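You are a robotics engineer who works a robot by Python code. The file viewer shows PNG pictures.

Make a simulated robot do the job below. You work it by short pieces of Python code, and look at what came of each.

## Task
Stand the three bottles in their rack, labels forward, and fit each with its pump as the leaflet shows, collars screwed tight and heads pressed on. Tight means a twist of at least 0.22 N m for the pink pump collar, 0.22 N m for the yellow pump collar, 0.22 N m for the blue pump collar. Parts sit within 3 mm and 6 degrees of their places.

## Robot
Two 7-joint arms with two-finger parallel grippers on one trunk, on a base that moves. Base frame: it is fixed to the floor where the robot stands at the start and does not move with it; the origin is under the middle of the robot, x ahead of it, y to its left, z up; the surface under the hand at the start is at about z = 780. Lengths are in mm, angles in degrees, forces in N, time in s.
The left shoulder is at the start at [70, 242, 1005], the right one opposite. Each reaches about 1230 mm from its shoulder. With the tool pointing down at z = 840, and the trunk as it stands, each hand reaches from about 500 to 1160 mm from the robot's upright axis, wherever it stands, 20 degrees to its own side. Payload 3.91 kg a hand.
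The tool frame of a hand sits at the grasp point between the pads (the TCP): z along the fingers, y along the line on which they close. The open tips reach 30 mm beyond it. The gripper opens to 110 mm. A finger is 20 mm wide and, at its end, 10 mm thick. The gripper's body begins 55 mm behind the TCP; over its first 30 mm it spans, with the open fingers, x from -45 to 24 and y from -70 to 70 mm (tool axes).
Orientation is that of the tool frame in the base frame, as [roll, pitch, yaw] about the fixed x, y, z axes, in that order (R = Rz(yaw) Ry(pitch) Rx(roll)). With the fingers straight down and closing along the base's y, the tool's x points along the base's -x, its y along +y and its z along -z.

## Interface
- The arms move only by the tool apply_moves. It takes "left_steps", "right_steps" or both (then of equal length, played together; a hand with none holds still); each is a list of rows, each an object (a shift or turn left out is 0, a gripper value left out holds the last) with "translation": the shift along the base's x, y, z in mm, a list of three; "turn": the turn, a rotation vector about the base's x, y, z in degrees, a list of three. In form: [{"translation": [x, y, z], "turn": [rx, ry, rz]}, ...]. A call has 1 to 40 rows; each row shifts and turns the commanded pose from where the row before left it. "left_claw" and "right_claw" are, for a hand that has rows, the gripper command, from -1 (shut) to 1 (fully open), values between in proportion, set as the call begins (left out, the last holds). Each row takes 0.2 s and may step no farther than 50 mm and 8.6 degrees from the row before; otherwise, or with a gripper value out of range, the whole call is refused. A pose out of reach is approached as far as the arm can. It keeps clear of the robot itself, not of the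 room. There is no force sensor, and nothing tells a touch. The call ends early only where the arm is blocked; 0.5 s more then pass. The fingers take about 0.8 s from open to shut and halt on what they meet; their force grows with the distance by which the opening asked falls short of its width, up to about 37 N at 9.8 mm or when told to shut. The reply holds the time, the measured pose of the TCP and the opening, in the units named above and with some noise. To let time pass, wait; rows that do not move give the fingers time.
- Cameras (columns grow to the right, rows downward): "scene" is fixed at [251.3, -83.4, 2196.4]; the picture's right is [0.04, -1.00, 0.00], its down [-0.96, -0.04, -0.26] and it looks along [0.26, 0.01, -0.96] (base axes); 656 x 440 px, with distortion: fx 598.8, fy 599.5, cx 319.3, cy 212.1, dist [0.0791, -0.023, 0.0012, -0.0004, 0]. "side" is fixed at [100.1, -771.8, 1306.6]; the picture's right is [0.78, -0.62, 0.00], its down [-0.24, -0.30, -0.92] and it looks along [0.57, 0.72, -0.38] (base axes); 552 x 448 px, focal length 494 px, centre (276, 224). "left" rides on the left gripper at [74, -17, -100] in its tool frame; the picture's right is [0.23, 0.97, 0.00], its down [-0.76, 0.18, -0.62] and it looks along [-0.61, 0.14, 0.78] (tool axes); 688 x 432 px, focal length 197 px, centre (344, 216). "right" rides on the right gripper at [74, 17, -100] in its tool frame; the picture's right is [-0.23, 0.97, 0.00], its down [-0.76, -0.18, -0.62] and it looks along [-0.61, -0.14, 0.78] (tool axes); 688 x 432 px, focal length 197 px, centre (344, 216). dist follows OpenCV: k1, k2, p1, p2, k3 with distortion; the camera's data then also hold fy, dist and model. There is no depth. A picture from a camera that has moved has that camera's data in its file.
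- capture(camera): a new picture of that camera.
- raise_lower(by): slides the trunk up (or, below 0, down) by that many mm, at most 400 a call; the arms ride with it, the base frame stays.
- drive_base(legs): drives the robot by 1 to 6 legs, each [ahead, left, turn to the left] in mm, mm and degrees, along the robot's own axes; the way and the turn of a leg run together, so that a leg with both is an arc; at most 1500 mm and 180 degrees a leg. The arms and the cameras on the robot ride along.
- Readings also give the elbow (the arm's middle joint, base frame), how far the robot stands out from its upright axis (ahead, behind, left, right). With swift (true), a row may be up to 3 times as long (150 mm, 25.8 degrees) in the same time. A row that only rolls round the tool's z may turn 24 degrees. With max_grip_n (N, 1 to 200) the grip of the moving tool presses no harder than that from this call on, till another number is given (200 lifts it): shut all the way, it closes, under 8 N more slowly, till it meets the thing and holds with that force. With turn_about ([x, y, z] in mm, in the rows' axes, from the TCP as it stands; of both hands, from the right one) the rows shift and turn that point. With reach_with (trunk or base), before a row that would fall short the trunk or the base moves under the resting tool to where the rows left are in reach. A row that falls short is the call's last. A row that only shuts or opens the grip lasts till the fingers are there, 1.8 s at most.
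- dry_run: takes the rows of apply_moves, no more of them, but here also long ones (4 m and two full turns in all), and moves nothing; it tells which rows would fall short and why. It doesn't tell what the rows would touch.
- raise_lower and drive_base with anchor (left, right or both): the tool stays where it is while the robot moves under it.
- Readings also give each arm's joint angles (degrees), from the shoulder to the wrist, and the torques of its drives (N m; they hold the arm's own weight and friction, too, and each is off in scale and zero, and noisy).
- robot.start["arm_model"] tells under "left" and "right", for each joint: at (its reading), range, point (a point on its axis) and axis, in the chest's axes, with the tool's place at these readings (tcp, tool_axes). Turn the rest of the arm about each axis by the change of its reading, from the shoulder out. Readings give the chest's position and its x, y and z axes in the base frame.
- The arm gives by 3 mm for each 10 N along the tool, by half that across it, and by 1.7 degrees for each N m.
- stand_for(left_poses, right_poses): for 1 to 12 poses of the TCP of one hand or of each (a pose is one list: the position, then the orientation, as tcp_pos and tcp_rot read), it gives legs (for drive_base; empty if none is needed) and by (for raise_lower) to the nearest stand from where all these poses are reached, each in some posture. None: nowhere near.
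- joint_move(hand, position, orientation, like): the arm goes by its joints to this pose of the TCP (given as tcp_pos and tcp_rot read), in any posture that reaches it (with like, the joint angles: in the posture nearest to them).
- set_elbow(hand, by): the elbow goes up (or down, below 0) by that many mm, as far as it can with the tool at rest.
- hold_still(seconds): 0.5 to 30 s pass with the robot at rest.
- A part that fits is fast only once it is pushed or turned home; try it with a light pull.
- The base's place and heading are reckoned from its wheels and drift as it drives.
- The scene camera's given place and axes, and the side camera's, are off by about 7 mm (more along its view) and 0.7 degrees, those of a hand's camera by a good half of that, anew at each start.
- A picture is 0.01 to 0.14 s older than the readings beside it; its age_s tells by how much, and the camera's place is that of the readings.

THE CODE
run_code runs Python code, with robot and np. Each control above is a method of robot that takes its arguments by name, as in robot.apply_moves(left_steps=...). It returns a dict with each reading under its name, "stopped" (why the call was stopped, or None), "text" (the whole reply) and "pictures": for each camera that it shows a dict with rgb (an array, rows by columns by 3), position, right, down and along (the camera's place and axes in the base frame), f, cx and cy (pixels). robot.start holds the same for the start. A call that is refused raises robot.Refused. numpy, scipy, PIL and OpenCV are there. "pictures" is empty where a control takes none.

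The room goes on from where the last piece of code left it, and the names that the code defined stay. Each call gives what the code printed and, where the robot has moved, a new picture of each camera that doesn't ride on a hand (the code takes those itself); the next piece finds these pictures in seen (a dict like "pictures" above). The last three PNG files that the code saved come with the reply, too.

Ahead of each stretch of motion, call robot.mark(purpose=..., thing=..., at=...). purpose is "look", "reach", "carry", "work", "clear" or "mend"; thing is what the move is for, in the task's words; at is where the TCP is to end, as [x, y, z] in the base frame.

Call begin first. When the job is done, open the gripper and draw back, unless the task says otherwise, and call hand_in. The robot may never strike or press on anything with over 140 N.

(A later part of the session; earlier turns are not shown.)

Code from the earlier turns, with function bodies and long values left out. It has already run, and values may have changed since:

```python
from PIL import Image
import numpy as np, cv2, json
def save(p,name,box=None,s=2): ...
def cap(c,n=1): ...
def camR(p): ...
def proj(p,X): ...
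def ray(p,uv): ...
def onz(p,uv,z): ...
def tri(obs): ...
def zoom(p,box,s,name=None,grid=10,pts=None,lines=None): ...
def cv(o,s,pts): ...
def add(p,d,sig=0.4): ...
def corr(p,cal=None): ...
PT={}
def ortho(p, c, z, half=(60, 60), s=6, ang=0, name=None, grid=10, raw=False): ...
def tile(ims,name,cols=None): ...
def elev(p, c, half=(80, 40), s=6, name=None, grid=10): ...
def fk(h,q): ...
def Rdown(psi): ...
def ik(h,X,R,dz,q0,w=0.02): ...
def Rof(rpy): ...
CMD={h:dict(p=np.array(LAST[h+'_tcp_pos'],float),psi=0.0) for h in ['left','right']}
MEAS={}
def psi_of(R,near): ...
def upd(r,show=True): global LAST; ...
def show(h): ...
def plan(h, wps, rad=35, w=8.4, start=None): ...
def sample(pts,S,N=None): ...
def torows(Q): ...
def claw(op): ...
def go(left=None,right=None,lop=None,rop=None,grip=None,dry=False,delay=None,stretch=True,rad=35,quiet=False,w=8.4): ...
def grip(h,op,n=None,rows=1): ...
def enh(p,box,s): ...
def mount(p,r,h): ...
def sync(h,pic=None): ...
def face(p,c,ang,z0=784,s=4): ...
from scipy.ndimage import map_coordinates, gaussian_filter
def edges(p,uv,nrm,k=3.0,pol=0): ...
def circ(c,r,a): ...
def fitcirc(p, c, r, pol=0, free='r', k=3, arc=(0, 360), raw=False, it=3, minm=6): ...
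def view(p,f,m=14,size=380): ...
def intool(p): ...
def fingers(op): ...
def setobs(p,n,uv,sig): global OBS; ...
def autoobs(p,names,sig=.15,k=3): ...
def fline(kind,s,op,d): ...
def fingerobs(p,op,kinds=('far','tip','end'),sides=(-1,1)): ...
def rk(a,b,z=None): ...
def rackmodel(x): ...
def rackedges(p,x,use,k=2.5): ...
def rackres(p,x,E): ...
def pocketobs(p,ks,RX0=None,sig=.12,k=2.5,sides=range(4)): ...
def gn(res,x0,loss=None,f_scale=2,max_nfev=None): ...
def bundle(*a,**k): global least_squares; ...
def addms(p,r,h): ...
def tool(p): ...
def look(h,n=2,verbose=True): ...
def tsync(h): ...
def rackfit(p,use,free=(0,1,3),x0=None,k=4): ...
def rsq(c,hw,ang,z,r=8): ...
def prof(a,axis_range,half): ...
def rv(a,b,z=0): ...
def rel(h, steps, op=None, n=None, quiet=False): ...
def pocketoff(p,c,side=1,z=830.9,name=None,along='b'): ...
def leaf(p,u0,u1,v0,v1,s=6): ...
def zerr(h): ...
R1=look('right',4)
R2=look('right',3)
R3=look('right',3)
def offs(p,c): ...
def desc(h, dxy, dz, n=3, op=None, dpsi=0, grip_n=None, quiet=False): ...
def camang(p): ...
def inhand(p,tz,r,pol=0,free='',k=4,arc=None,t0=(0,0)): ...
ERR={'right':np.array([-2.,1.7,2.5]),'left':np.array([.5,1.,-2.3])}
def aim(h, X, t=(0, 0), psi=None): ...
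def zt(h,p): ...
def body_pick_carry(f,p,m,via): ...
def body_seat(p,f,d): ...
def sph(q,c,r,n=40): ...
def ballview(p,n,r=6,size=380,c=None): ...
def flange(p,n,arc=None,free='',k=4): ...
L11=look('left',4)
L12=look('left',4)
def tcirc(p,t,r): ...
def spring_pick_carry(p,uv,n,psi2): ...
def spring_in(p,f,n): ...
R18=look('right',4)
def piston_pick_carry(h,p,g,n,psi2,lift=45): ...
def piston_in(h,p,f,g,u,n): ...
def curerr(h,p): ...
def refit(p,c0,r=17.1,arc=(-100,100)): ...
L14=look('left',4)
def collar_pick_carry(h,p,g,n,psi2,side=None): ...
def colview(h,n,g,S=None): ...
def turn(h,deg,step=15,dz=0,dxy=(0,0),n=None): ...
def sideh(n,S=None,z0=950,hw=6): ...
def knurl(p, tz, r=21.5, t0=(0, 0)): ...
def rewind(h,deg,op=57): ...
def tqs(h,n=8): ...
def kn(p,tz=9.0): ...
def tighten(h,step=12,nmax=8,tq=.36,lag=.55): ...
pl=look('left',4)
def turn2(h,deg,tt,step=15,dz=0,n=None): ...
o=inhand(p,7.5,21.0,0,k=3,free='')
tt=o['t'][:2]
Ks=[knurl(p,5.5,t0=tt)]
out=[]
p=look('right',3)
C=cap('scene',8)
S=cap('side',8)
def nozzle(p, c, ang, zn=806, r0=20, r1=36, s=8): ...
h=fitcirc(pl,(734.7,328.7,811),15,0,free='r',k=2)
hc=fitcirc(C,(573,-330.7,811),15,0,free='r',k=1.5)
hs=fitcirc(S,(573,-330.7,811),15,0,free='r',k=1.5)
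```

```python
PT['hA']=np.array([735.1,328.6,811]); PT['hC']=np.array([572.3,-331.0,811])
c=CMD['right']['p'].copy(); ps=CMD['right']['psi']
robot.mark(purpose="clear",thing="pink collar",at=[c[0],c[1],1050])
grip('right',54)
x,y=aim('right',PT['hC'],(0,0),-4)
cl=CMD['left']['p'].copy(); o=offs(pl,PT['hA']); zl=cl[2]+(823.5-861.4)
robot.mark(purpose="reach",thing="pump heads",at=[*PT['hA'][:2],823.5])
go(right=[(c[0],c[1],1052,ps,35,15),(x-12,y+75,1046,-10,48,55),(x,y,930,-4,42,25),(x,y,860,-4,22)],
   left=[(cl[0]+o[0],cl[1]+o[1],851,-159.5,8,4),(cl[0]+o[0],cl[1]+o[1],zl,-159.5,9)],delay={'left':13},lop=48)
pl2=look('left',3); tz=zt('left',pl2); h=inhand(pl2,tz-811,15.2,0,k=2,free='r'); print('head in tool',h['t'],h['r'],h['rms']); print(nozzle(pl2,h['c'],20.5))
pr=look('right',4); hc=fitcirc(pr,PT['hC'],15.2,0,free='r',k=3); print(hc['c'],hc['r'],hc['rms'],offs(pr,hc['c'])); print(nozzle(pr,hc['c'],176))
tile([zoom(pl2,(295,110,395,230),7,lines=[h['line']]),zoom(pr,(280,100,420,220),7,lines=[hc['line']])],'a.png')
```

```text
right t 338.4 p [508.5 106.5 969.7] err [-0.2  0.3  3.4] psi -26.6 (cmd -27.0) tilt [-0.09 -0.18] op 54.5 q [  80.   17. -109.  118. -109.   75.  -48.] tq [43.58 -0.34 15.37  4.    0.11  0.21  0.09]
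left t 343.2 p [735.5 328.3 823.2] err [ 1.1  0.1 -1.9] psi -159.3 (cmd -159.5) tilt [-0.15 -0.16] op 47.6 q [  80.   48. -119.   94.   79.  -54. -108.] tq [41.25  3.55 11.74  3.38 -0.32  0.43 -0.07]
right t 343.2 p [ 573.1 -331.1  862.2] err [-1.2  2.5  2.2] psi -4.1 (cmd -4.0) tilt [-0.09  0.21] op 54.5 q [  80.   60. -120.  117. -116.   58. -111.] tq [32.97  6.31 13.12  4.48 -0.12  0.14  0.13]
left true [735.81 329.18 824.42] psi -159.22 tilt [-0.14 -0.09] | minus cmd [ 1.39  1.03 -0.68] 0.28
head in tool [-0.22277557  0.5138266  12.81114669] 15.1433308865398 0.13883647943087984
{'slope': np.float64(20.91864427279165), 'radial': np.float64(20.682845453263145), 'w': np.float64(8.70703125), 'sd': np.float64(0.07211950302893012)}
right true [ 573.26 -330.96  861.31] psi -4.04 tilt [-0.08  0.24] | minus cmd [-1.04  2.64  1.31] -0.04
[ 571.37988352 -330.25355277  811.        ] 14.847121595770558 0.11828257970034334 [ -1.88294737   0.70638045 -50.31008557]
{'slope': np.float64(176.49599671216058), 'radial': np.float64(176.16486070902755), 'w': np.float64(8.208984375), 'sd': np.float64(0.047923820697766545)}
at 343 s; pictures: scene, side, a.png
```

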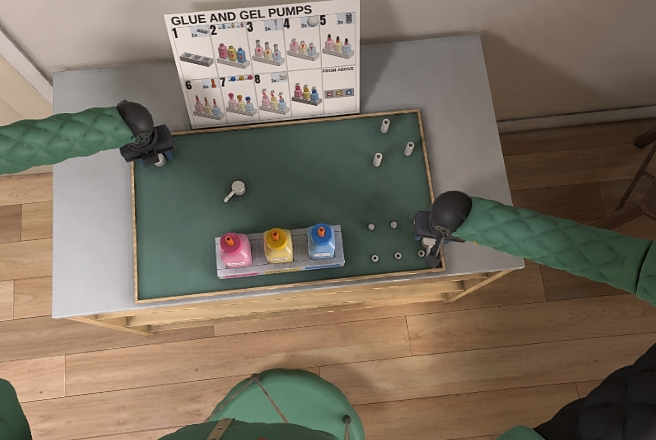

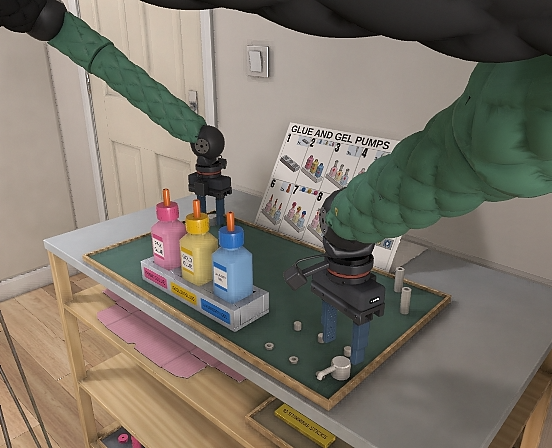

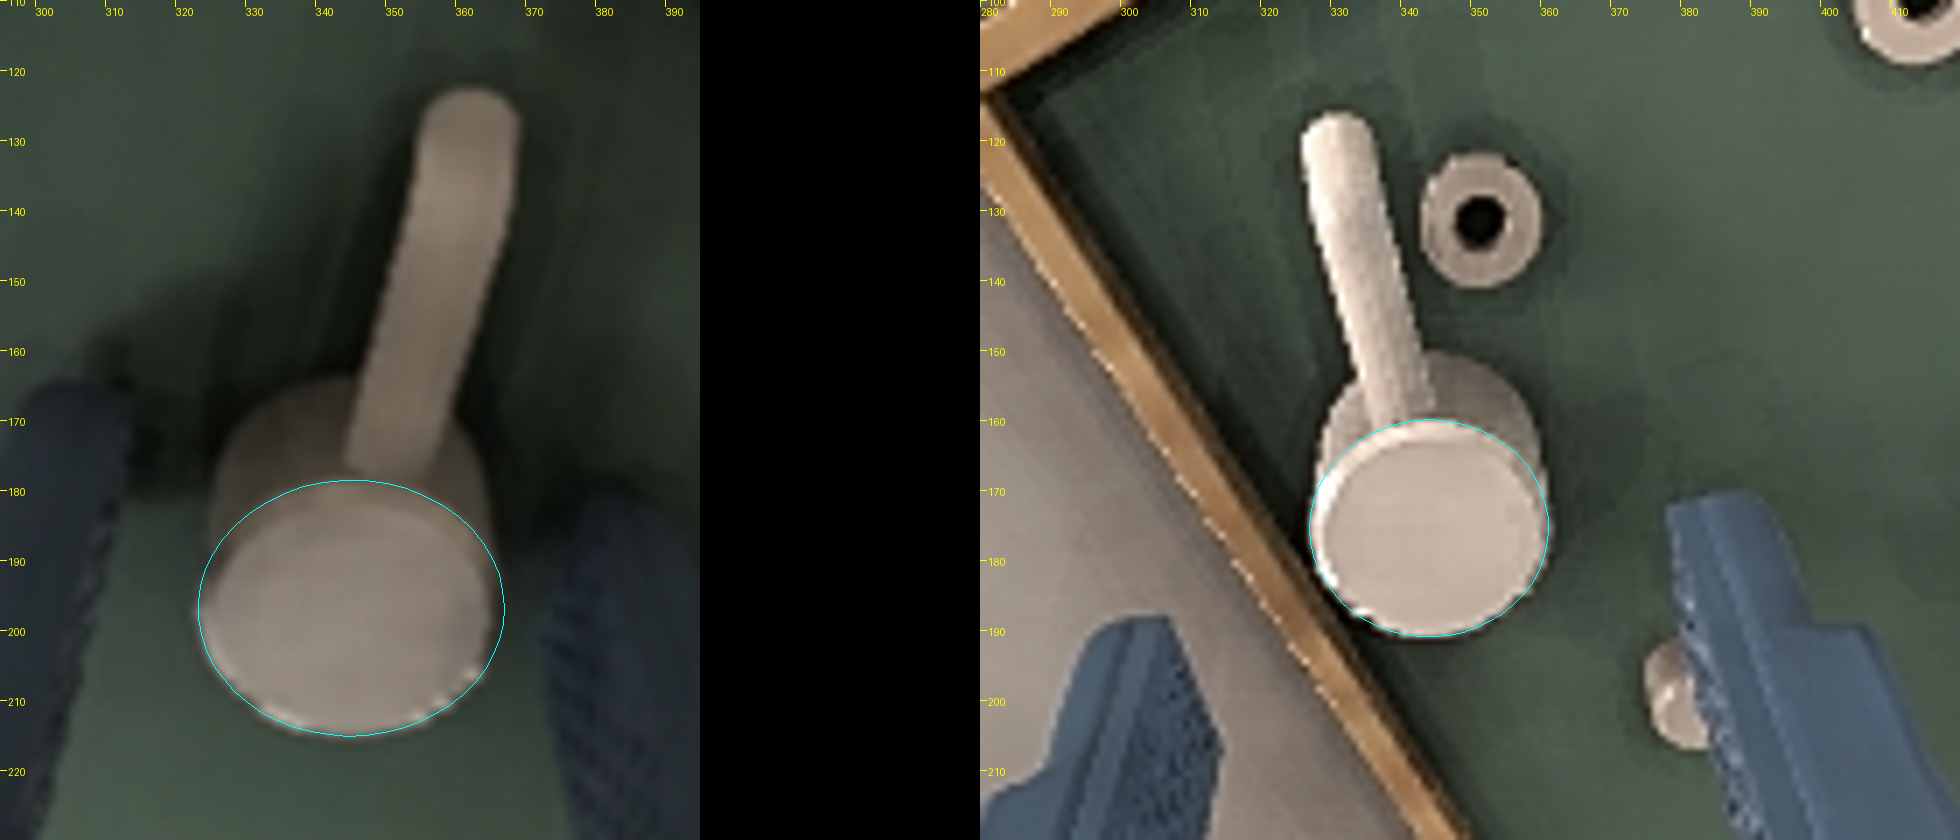

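```python
grip('left',0,32)
pl2=look('left',4); tz=zt('left',pl2); h=inhand(pl2,tz-811,15.2,0,k=2,free='r'); print('head in tool',h['t'],h['r'],h['rms']); nz=nozzle(pl2,h['c'],20.5); print(nz,nz['radial']-pl2['psi']-180)
C=cap('scene',12); S=cap('side',12)
ims=[]
for n in 'PYB':
    ims.append(ortho(C,PT['t'+n],993,(22,22),12,grid=5))
for n in 'PYB':
    ims.append(elev(S,[*PT['t'+n][:2],975],(25,22),12,grid=5))
tile(ims,'a.png',cols=3)
```

```text
left t 344.7 p [733.9 328.8 823. ] err [-0.5  0.6 -2.1] psi -159.3 (cmd -159.5) tilt [-0.15 -0.16] op 29.3 q [  80.   48. -119.   94.   79.  -54. -108.] tq [40.7   3.3  11.19  3.39 -0.25  0.26 -0.07]
left true [735.28 327.69 823.1 ] psi -159.35 tilt [-0.11 -0.11] | minus cmd [ 0.86 -0.46 -2.  ] 0.15
head in tool [-0.10238761 -0.29213213 12.04816003] 15.057005097787844 0.14827227663665593
{'slope': np.float64(20.814088530127698), 'radial': np.float64(20.456037003030424), 'w': np.float64(8.580078125), 'sd': np.float64(0.06086087185576504)} -0.19256977674416476
at 345 s; pictures: scene, side, a.png
```

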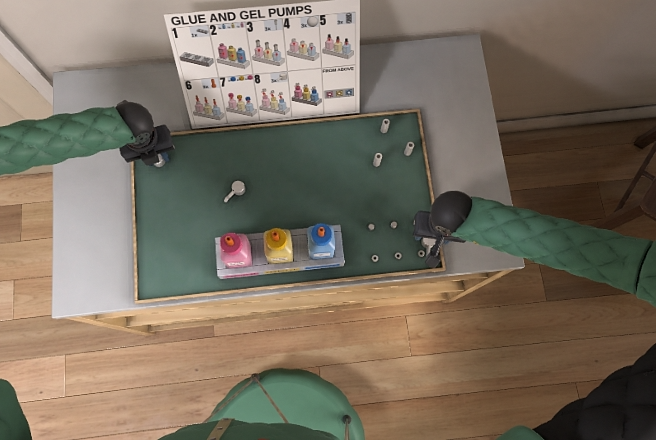

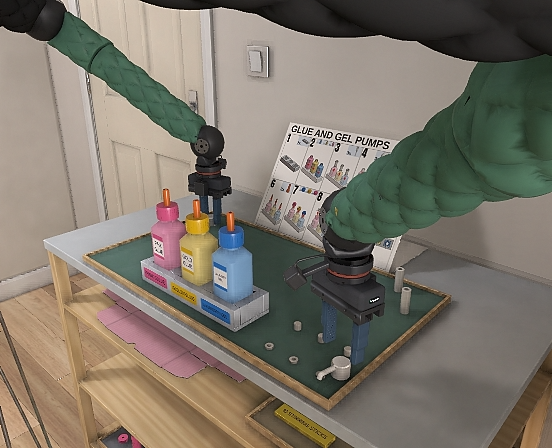

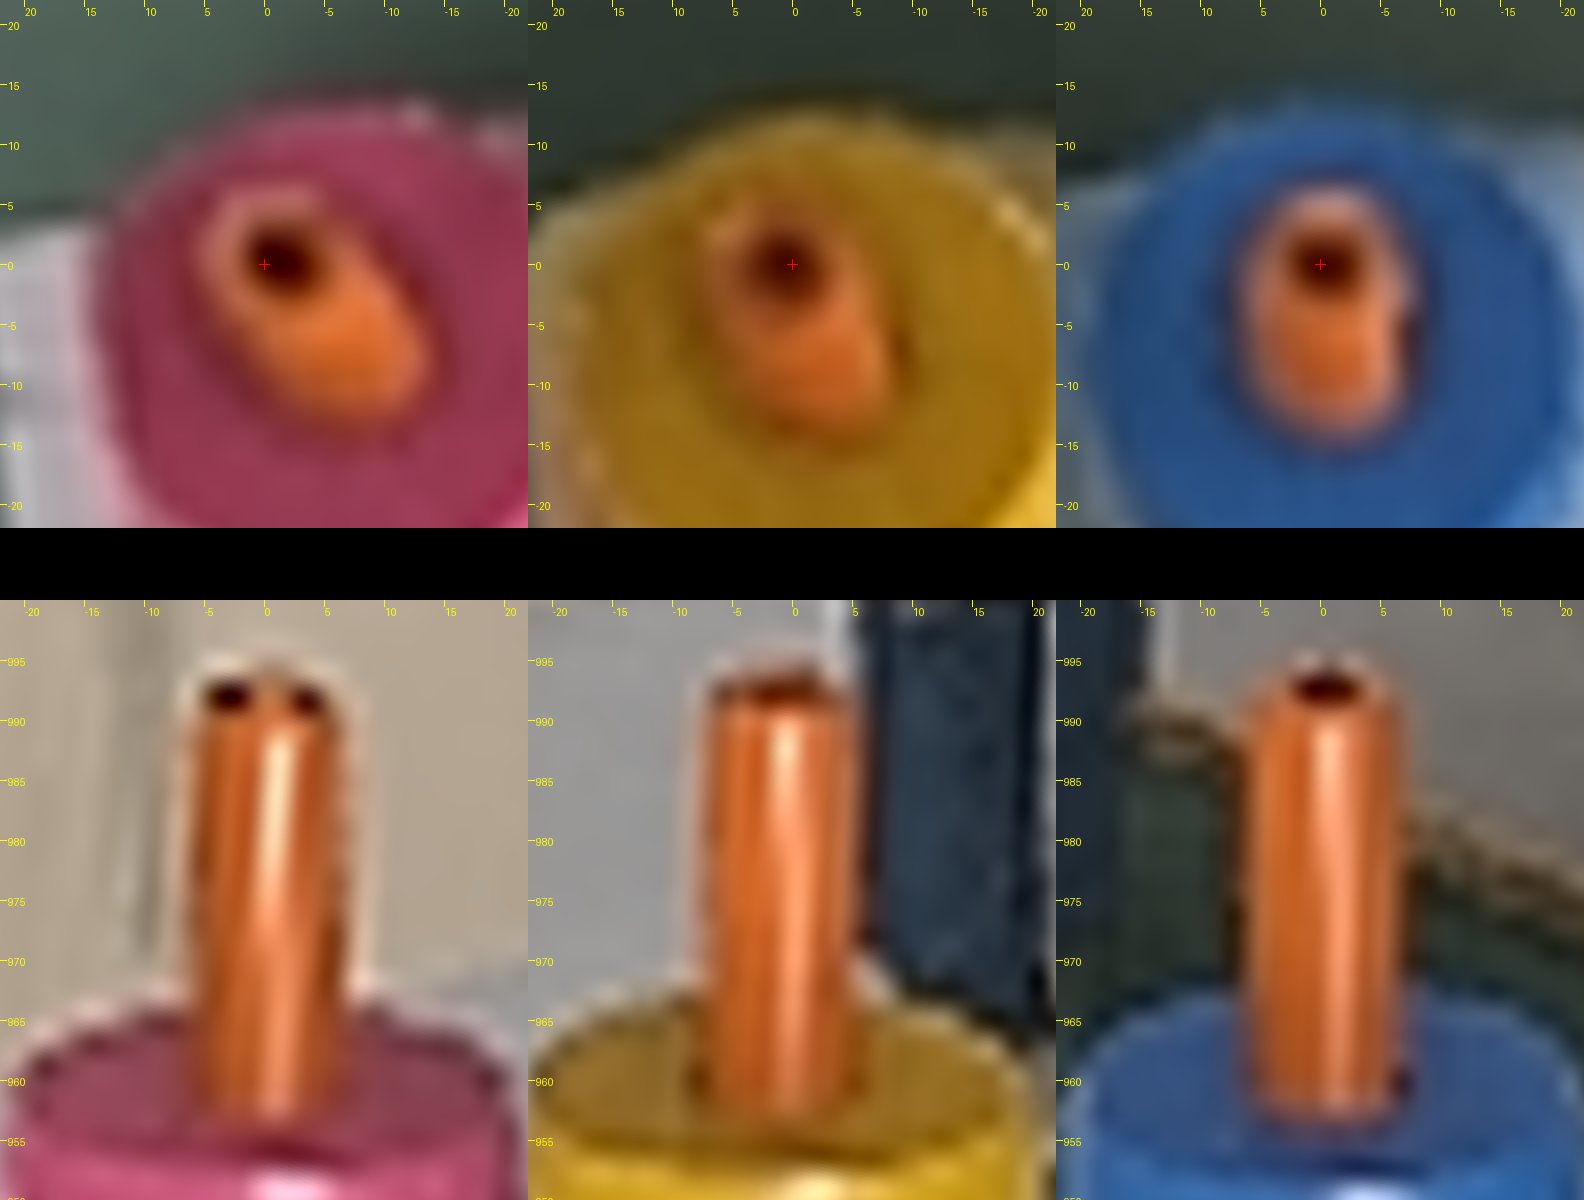

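```python
PT['tP']=np.array([507.6,109.3,993]); PT['tY']=np.array([523.5,15.7,993]); PT['tB']=np.array([538.4,-78.1,993])
def headview(h,n,ht):
    p=look(h,4); g=inhand(p,ht[2],15.1,0,k=2,t0=ht[:2]); a=camang(p)
    f1=fitcirc(p,[*PT['t'+n][:2],959.2],20.8,0,free='',k=2.5,arc=(a-95,a+95)); f1['t']=(f1['c']-p['X'])@p['R']
    print('head',g['t'].round(2),g['c'].round(1),'collar',f1['t'].round(2),f1['c'].round(1),round(f1['rms'],2),'err',curerr(h,p).round(1))
    S=cap('side',6)
    return p,g,f1,S,[zoom(p,(300,110,390,225),7,lines=[g['line'],f1['line']]),elev(S,[*PT['t'+n][:2],990],(50,45),8,grid=5)]
HT=h['t'].copy()
c=CMD['left']['p'].copy(); ps2=9.3; x,y=aim('left',PT['tP'],HT[:2],ps2); e=ERR['left'][2]
robot.mark(purpose="carry",thing="pump head for the pink bottle",at=[*PT['tP'][:2],1010])
v=np.array([x,y])-c[:2]; v=v/np.linalg.norm(v)*70
go(left=[(c[0],c[1],875,-155,35,5),(c[0]+v[0],c[1]+v[1],1062-e,-80,45,60),(x,y,1064-e,ps2,42,14),(x,y,1034-e,ps2,13)])
p,g,f1,S,ims=headview('left','P',HT); print(nozzle(p,g['c'],189.5,g['c'][2]-5)); tile(ims,'a.png')
```

```text
left t 350.0 p [ 507.5  110.3 1034.8] err [ 0.8  1.5 -0.5] psi 9.3 (cmd 9.3) tilt [-0.18 -0.13] op 29.3 q [  86.   44. -109.  134.   72.  -76.  102.] tq [36.24  0.06 11.18  6.08 -0.33  0.25 -0.04]
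left true [ 507.07  110.16 1035.46] psi 9.31 tilt [-0.15 -0.12] | minus cmd [0.41 1.39 0.16] 0.01
head [-0.22 -0.02 12.05] [ 507.3  110.2 1023.4] collar [-0.26 -0.39 76.26] [507.2 109.7 959.2] 0.11 err [ 0.3  1.4 -0.2]
{'slope': np.float64(175.19413697195492), 'radial': np.float64(188.08426386874518), 'w': np.float64(10.9912109375), 'sd': np.float64(0.5470025045770192)}
at 350 s; pictures: scene, side, a.png
```

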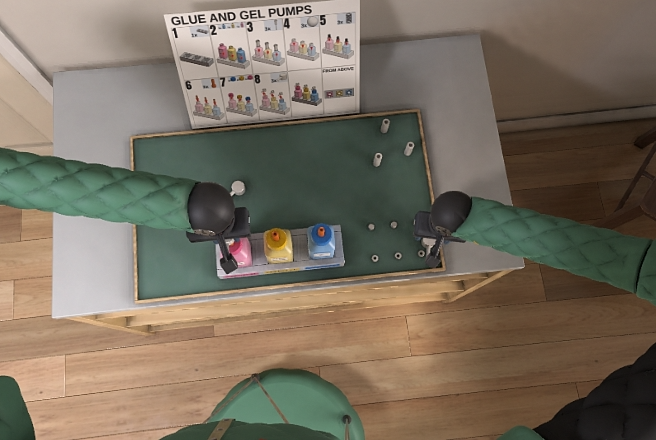

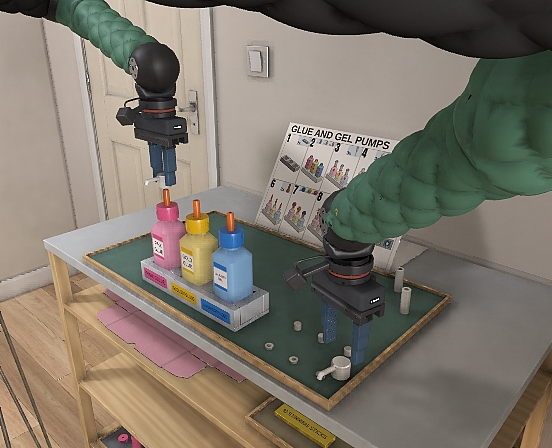

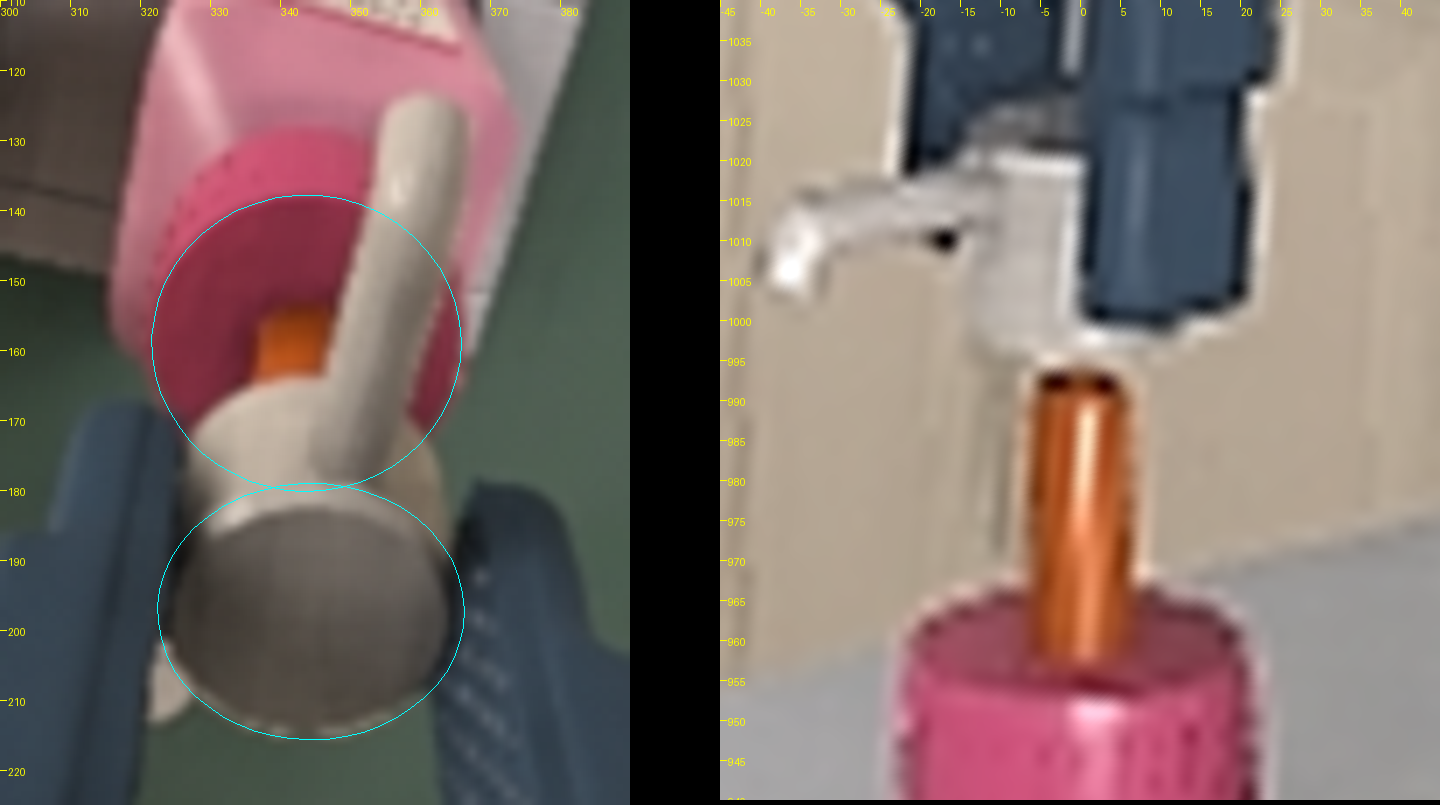

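```python
desc('left',(.1,-.3),-17,4)
p,g,f1,S,ims=headview('left','P',HT); tile(ims,'a.png')
```

```text
left t 351.2 p [ 507.6  109.1 1017.2] err [ 0.8  0.6 -1.1] psi 9.3 (cmd 9.3) tilt [-0.26 -0.25] op 29.3 q [  84.   44. -110.  133.   70.  -75.  101.] tq [35.84  0.77 11.1   5.97 -0.31  0.35 -0.01]
left true [ 507.88  111.79 1017.68] psi 9.36 tilt [-0.18 -0.19] | minus cmd [ 1.13  3.32 -0.62] 0.06
head [-0.23 -0.06 12.05] [ 508.1  111.7 1005.6] collar [ 0.58 -1.13 58.49] [507.3 110.4 959.2] 0.08 err [ 0.6  1.9 -0.9]
at 351 s; pictures: scene, side, a.png
```

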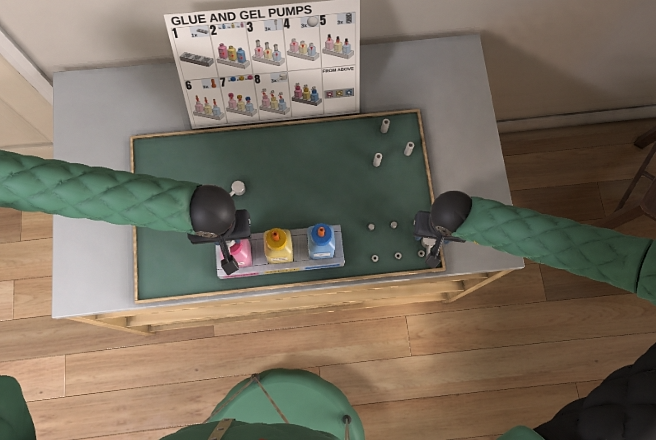

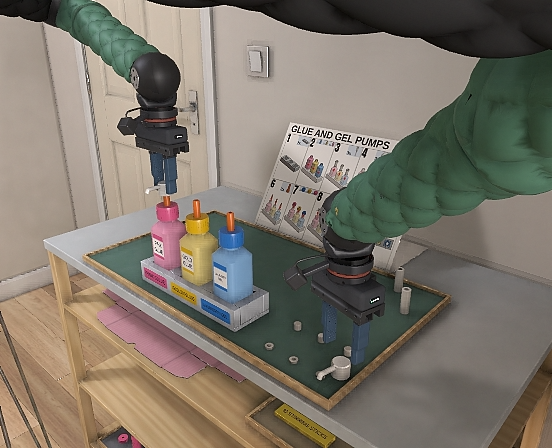

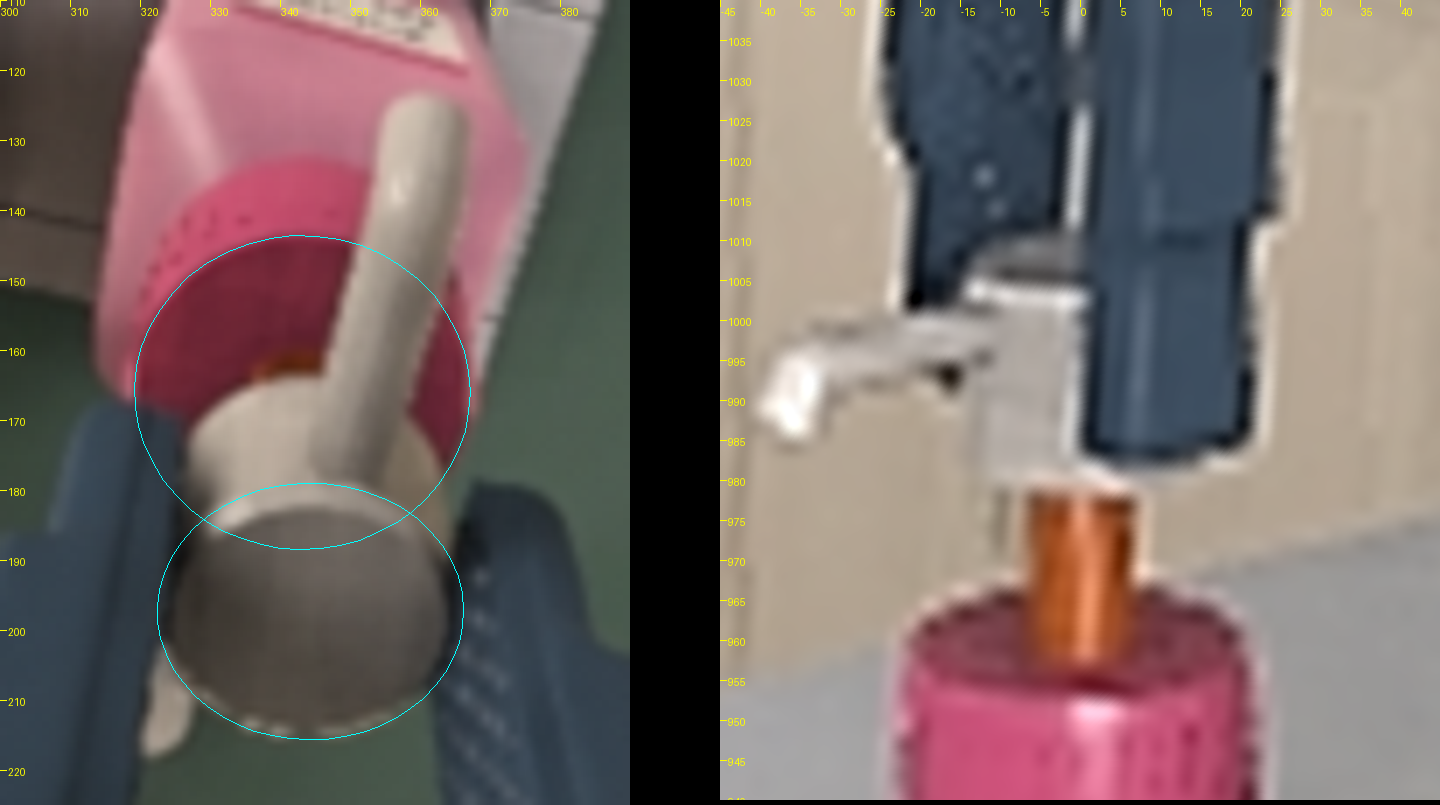

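```python
robot.mark(purpose="work",thing="pump head on the pink bottle",at=[*PT['tP'][:2],998])
LOG=[(CMD['left']['p'][2],zt('left',p),*MEAS['left']['tq'][:4])]
desc('left',(-.5,-.8),-9,3)
p,g,f1,S,ims=headview('left','P',HT); tile(ims,'a.png')
LOG.append((CMD['left']['p'][2],zt('left',p),*MEAS['left']['tq'][:4])); print(np.round(LOG,1))
```

```text
left t 352.0 p [ 507.5  108.4 1016.1] err [1.2 0.7 6.8] psi 9.3 (cmd 9.3) tilt [-0.02  0.1 ] op 29.3 q [  84.   44. -110.  132.   69.  -76.  102.] tq [26.94  0.64  4.45  3.34 -0.39  0.51 -0.07]
left true [ 507.44  108.75 1016.81] psi 9.30 tilt [-0.02  0.07] | minus cmd [1.19 1.08 7.51] 0.0
head [-0.23  0.   12.05] [ 507.7  108.8 1004.8] collar [-0.02 -0.02 57.61] [507.4 108.8 959.2] 0.09 err [0.9 0.8 7.2]
[[1018.3 1017.4   35.8    0.8   11.1    6. ]
 [1009.3 1016.5   26.9    0.6    4.4    3.3]]
at 352 s; pictures: scene, side, a.png
```

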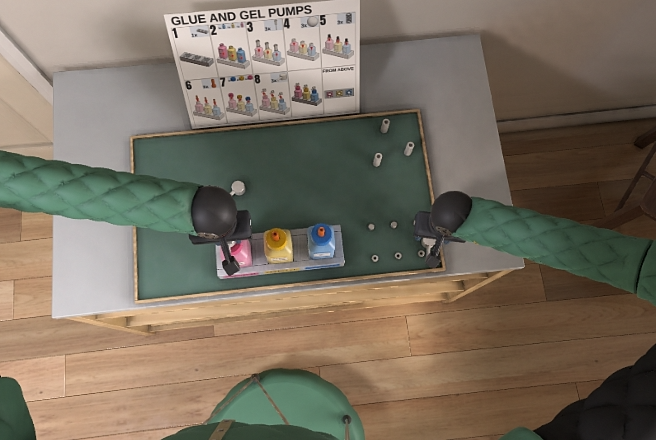

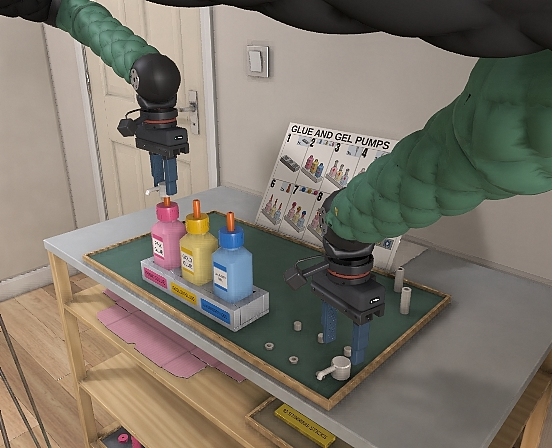

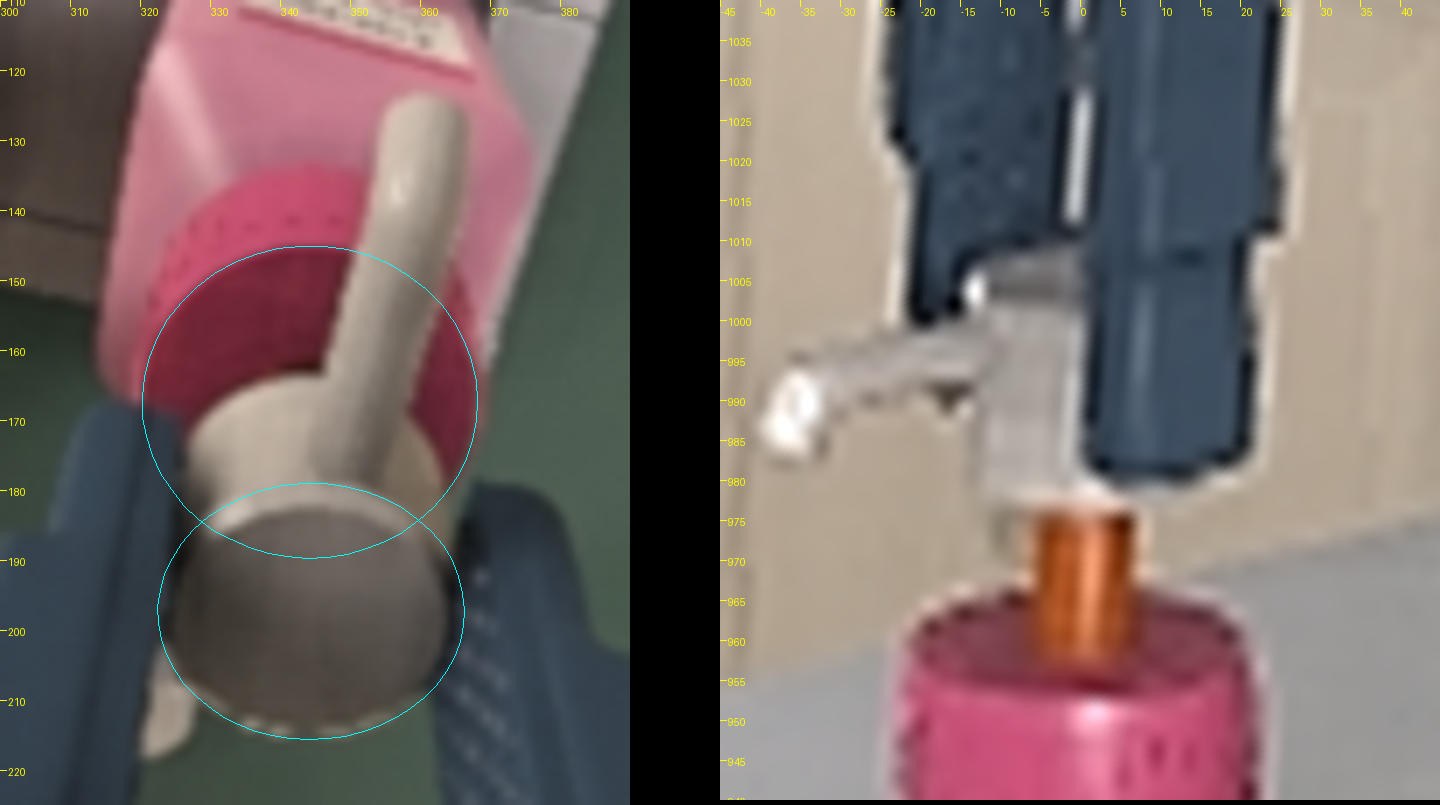

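```python
import os
print(sorted([(f,os.path.getsize(f)) for f in os.listdir('.') if f.endswith('.png')]))
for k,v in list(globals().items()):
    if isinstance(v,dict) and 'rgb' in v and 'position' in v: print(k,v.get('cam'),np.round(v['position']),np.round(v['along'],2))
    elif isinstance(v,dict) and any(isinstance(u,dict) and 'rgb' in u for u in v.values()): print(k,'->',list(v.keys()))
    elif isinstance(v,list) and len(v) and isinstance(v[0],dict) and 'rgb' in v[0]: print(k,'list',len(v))
```

```text
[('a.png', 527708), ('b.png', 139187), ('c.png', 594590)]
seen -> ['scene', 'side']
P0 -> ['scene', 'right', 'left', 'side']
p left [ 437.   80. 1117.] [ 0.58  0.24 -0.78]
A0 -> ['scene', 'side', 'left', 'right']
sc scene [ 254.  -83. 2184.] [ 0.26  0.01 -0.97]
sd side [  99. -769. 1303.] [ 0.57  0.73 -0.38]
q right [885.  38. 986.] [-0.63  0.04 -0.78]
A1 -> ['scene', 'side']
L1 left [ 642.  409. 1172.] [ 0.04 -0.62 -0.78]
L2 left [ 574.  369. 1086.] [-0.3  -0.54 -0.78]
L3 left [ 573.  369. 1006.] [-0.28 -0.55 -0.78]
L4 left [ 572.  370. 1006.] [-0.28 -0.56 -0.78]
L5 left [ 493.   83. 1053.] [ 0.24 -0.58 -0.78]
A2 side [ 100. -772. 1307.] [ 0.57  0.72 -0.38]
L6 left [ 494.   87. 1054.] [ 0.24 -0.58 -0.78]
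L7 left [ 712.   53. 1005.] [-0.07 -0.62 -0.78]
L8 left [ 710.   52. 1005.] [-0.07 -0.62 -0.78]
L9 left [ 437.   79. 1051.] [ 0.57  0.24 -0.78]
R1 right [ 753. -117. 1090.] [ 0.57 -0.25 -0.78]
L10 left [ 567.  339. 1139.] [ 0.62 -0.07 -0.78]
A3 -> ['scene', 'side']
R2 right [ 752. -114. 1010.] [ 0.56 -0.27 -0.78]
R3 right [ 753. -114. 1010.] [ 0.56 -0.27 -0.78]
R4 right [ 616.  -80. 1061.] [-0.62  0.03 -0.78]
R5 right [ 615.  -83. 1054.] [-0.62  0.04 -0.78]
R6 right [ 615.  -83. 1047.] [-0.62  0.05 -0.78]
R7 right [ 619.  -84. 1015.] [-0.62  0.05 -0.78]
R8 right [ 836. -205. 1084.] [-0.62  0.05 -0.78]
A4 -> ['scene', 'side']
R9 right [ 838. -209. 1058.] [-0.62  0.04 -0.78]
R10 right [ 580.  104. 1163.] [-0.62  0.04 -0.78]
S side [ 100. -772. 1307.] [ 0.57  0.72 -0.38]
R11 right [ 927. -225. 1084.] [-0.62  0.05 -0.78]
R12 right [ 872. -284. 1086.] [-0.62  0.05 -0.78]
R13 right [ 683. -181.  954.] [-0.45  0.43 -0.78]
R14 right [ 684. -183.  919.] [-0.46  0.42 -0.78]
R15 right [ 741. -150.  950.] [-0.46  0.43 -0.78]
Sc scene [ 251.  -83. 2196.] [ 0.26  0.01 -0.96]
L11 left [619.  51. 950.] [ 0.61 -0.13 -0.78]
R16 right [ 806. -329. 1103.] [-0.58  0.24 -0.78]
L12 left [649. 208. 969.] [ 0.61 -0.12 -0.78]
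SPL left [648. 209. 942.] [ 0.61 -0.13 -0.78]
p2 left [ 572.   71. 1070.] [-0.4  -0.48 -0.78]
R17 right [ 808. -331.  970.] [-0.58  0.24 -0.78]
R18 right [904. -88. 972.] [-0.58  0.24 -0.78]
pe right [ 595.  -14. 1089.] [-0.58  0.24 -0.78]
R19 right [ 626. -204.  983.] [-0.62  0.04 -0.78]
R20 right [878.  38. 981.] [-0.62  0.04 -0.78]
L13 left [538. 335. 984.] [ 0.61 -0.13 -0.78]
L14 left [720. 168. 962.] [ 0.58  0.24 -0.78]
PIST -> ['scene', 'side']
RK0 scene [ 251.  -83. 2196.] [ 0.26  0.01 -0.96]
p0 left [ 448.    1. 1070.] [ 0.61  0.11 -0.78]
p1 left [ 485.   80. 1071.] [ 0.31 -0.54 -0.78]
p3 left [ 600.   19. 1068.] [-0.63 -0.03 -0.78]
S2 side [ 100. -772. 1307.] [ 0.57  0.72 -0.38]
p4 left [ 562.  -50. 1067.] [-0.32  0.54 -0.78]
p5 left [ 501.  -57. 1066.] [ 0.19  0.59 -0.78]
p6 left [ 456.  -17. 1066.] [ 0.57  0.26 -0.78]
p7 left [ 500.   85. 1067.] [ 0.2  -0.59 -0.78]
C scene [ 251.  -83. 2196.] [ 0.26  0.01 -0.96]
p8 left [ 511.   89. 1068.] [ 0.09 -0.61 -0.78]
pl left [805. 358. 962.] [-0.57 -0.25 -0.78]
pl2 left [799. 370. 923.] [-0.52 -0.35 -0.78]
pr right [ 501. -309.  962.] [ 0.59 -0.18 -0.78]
at 352 s; pictures: none, as the robot has not moved
```

```python
def leaf(p,u0,u1,v0,v1,s=4):
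    q=corr(p); ex=np.array([.986,.167,0]); ey=np.array([-.167,.986,0]); up=ex*154+np.array([0,0,257]); up/=np.linalg.norm(up); O=ex*858+np.array([0,0,783.])
    U,V=np.meshgrid(np.arange(u0,u1,-1/s),np.arange(v1,v0,-1/s)); X=O+U.reshape(-1,1)*ey+V.reshape(-1,1)*up
    uv=(proj(q,X)-.5).astype(np.float32); uv[((X-q['position'])@q['along'])<1]=-10
    return Image.fromarray(cv2.remap(p['rgb'],uv[:,0].reshape(U.shape),uv[:,1].reshape(U.shape),cv2.INTER_CUBIC))
tile([leaf(x,200,-300,0,300,1.2) for x in (R1,R2,R3,L11,L14,L12,C,S,R18)],'a.png',cols=3)
```

```text
at 352 s; pictures: a.png
```

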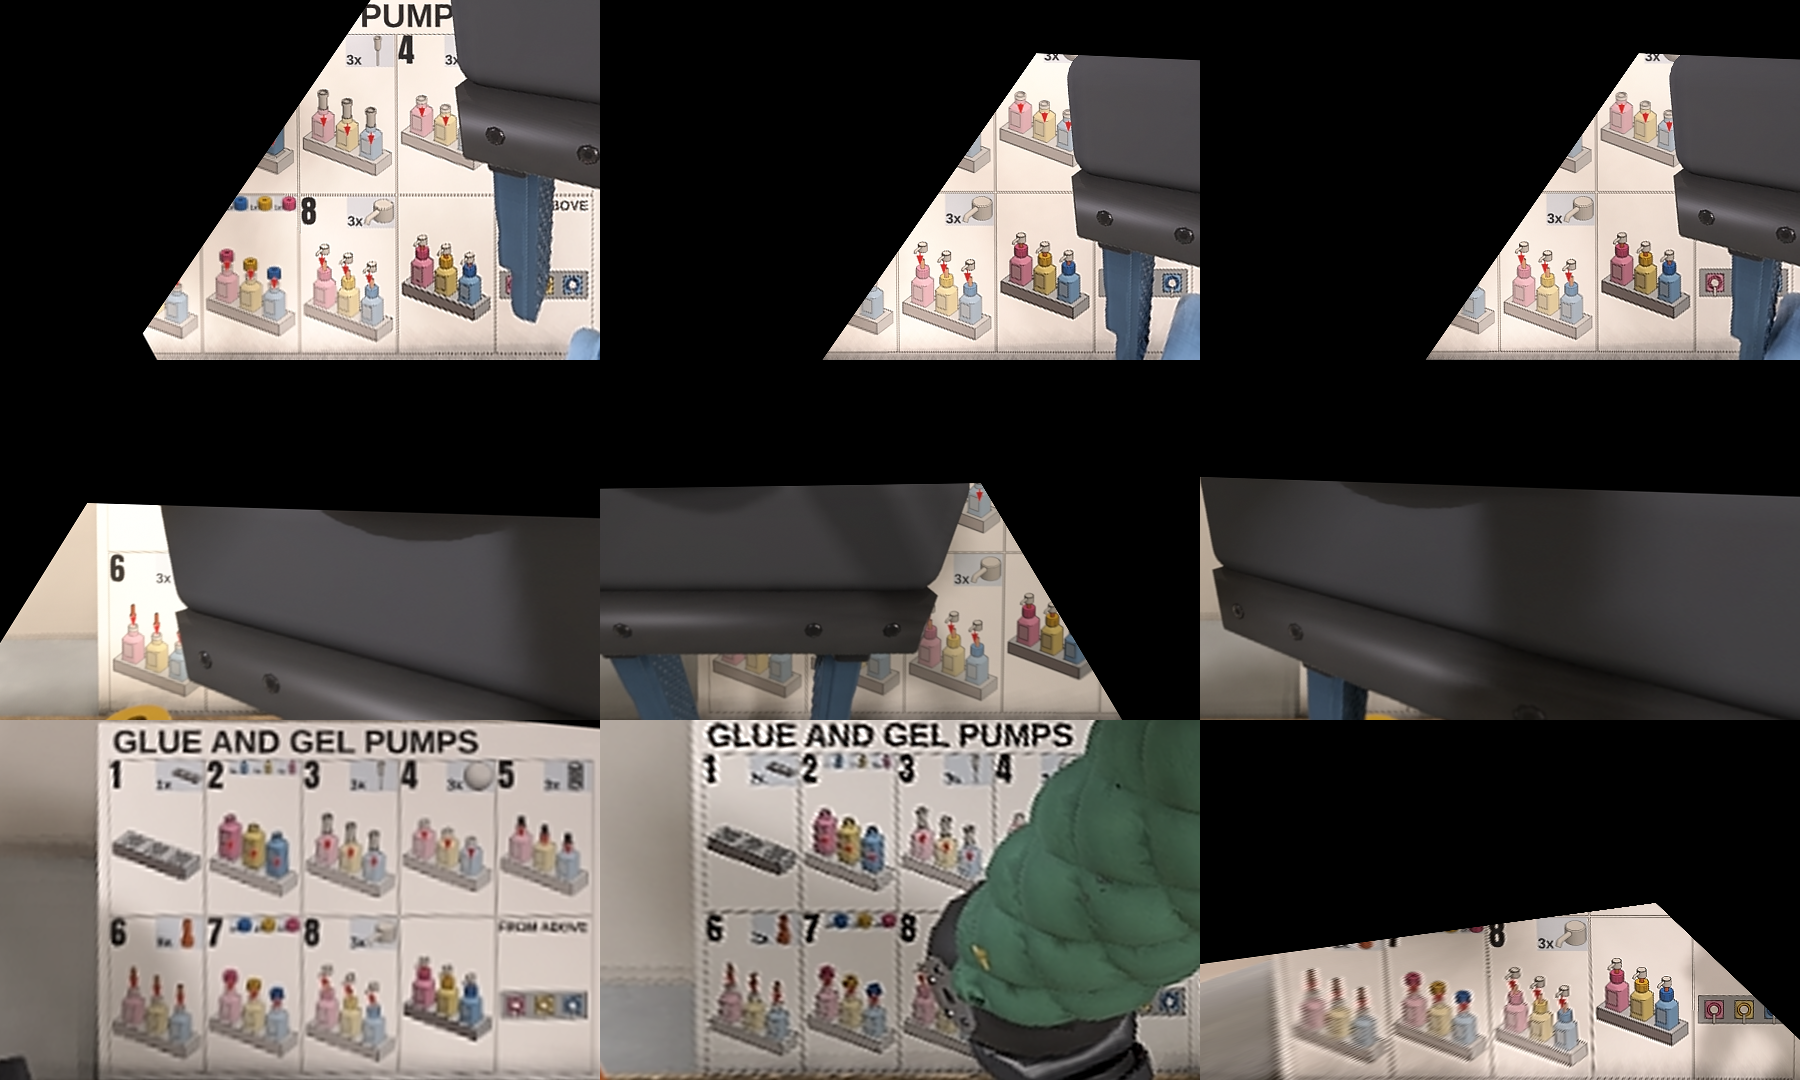

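```python
tile([leaf(x,-128,-212,28,115,11) for x in (R3,R18)],'a.png',cols=2)
```

```text
at 352 s; pictures: a.png
```

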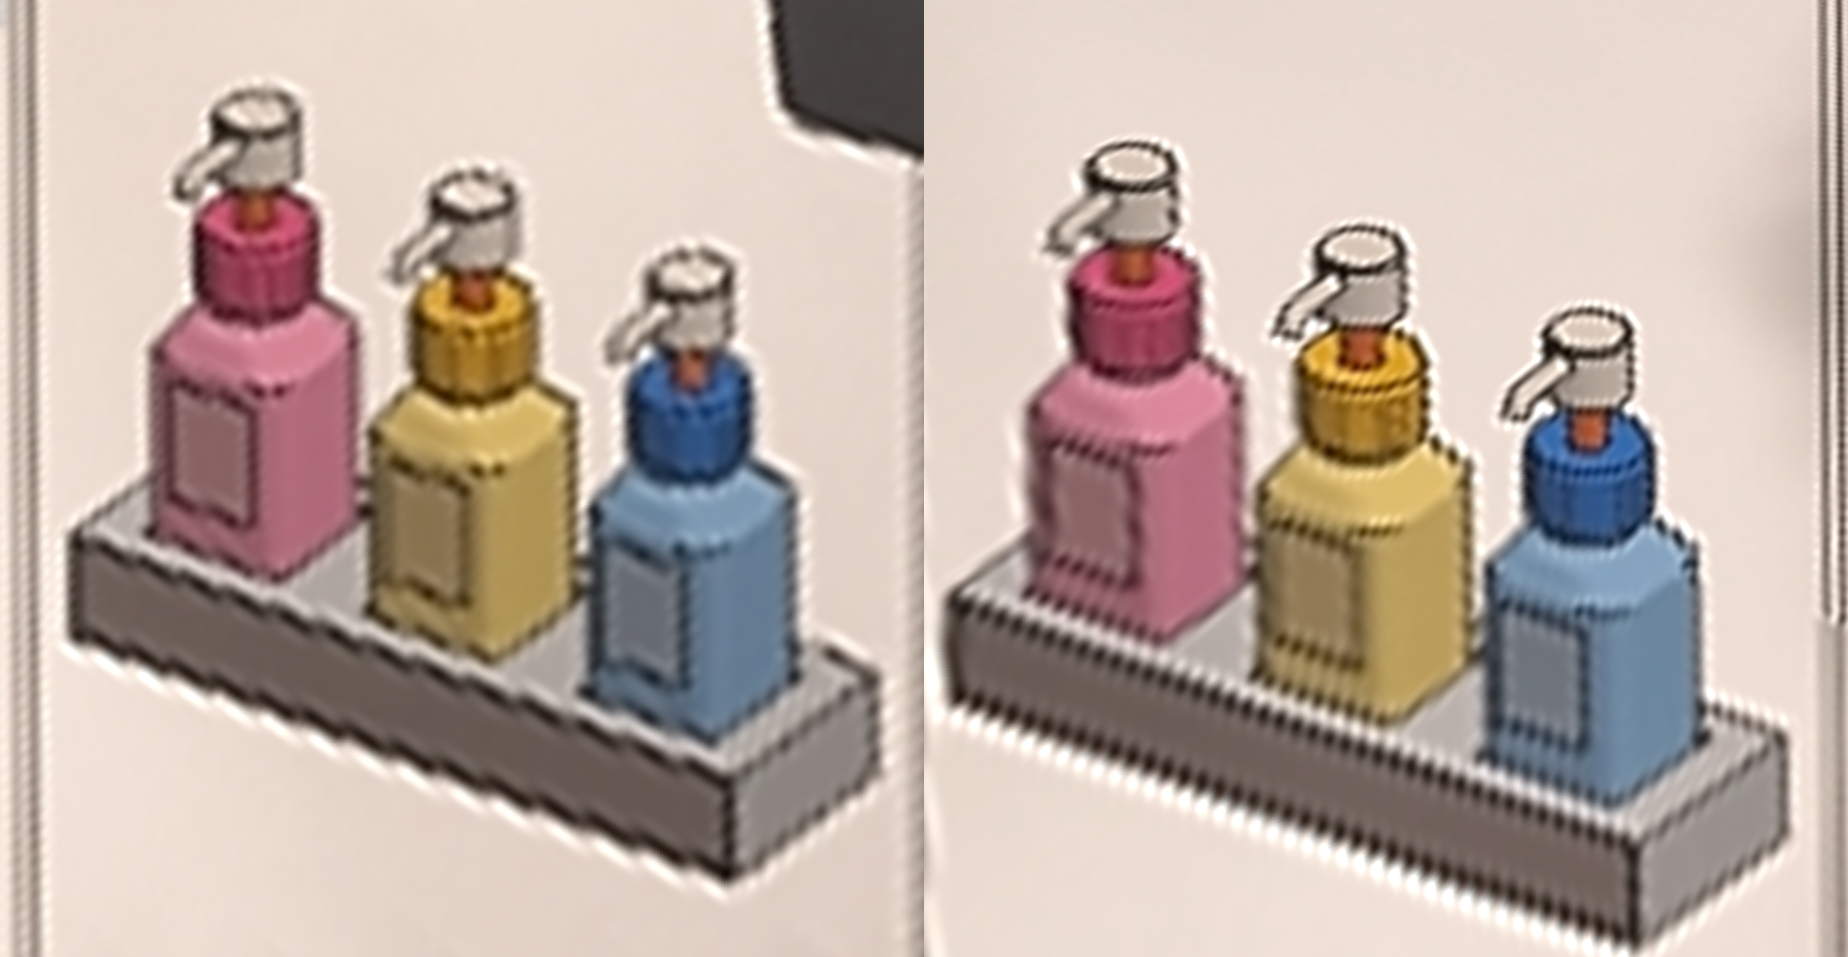

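```python
pA=p; SA=S
desc('left',(0,0),-6,2)
p,g,f1,S,ims=headview('left','P',HT); tile(ims+[elev(SA,[*PT['tP'][:2],990],(50,30),8,grid=5)],'a.png')
LOG.append((CMD['left']['p'][2],zt('left',p),*MEAS['left']['tq'][:4])); print(np.round(LOG,1))
```

```text
left t 352.8 p [ 507.9  108.6 1011.2] err [1.6 0.9 7.9] psi 9.3 (cmd 9.3) tilt [ 0.21 -0.07] op 29.4 q [  83.   44. -110.  132.   69.  -75.  101.] tq [24.39  1.19  2.04  3.01 -0.25  0.48 -0.11]
left true [ 508.31  108.76 1011.74] psi 9.20 tilt [ 0.15 -0.04] | minus cmd [2.06 1.09 8.44] -0.1
head [-2.49  0.23 12.05] [510.8 109.4 999.7] collar [ 0.43  0.09 52.54] [508.  108.7 959.2] 0.09 err [1.5 0.9 8.2]
[[1018.3 1017.4   35.8    0.8   11.1    6. ]
 [1009.3 1016.5   26.9    0.6    4.4    3.3]
 [1003.3 1011.5   24.4    1.2    2.     3. ]]
at 353 s; pictures: scene, side
```

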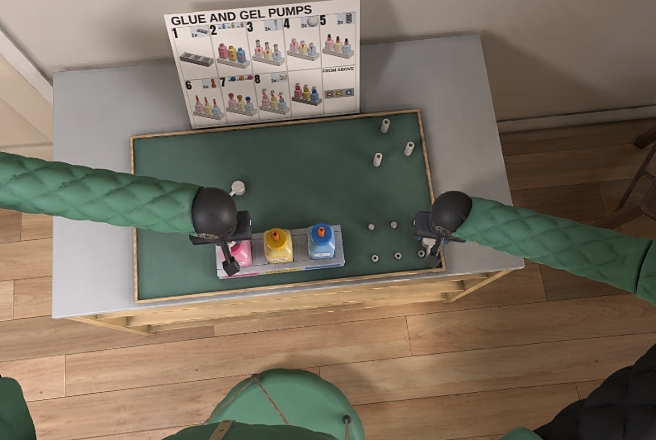

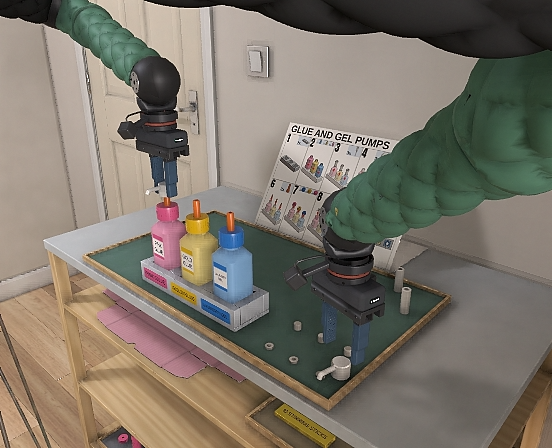

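```python
tile([zoom(pA,(305,110,385,230),6),zoom(p,(305,110,385,230),6),elev(SA,[*PT['tP'][:2],990],(45,42),8,grid=5),elev(S,[*PT['tP'][:2],990],(45,42),8,grid=5)],'a.png',cols=2)
```

```text
at 353 s; pictures: a.png
```

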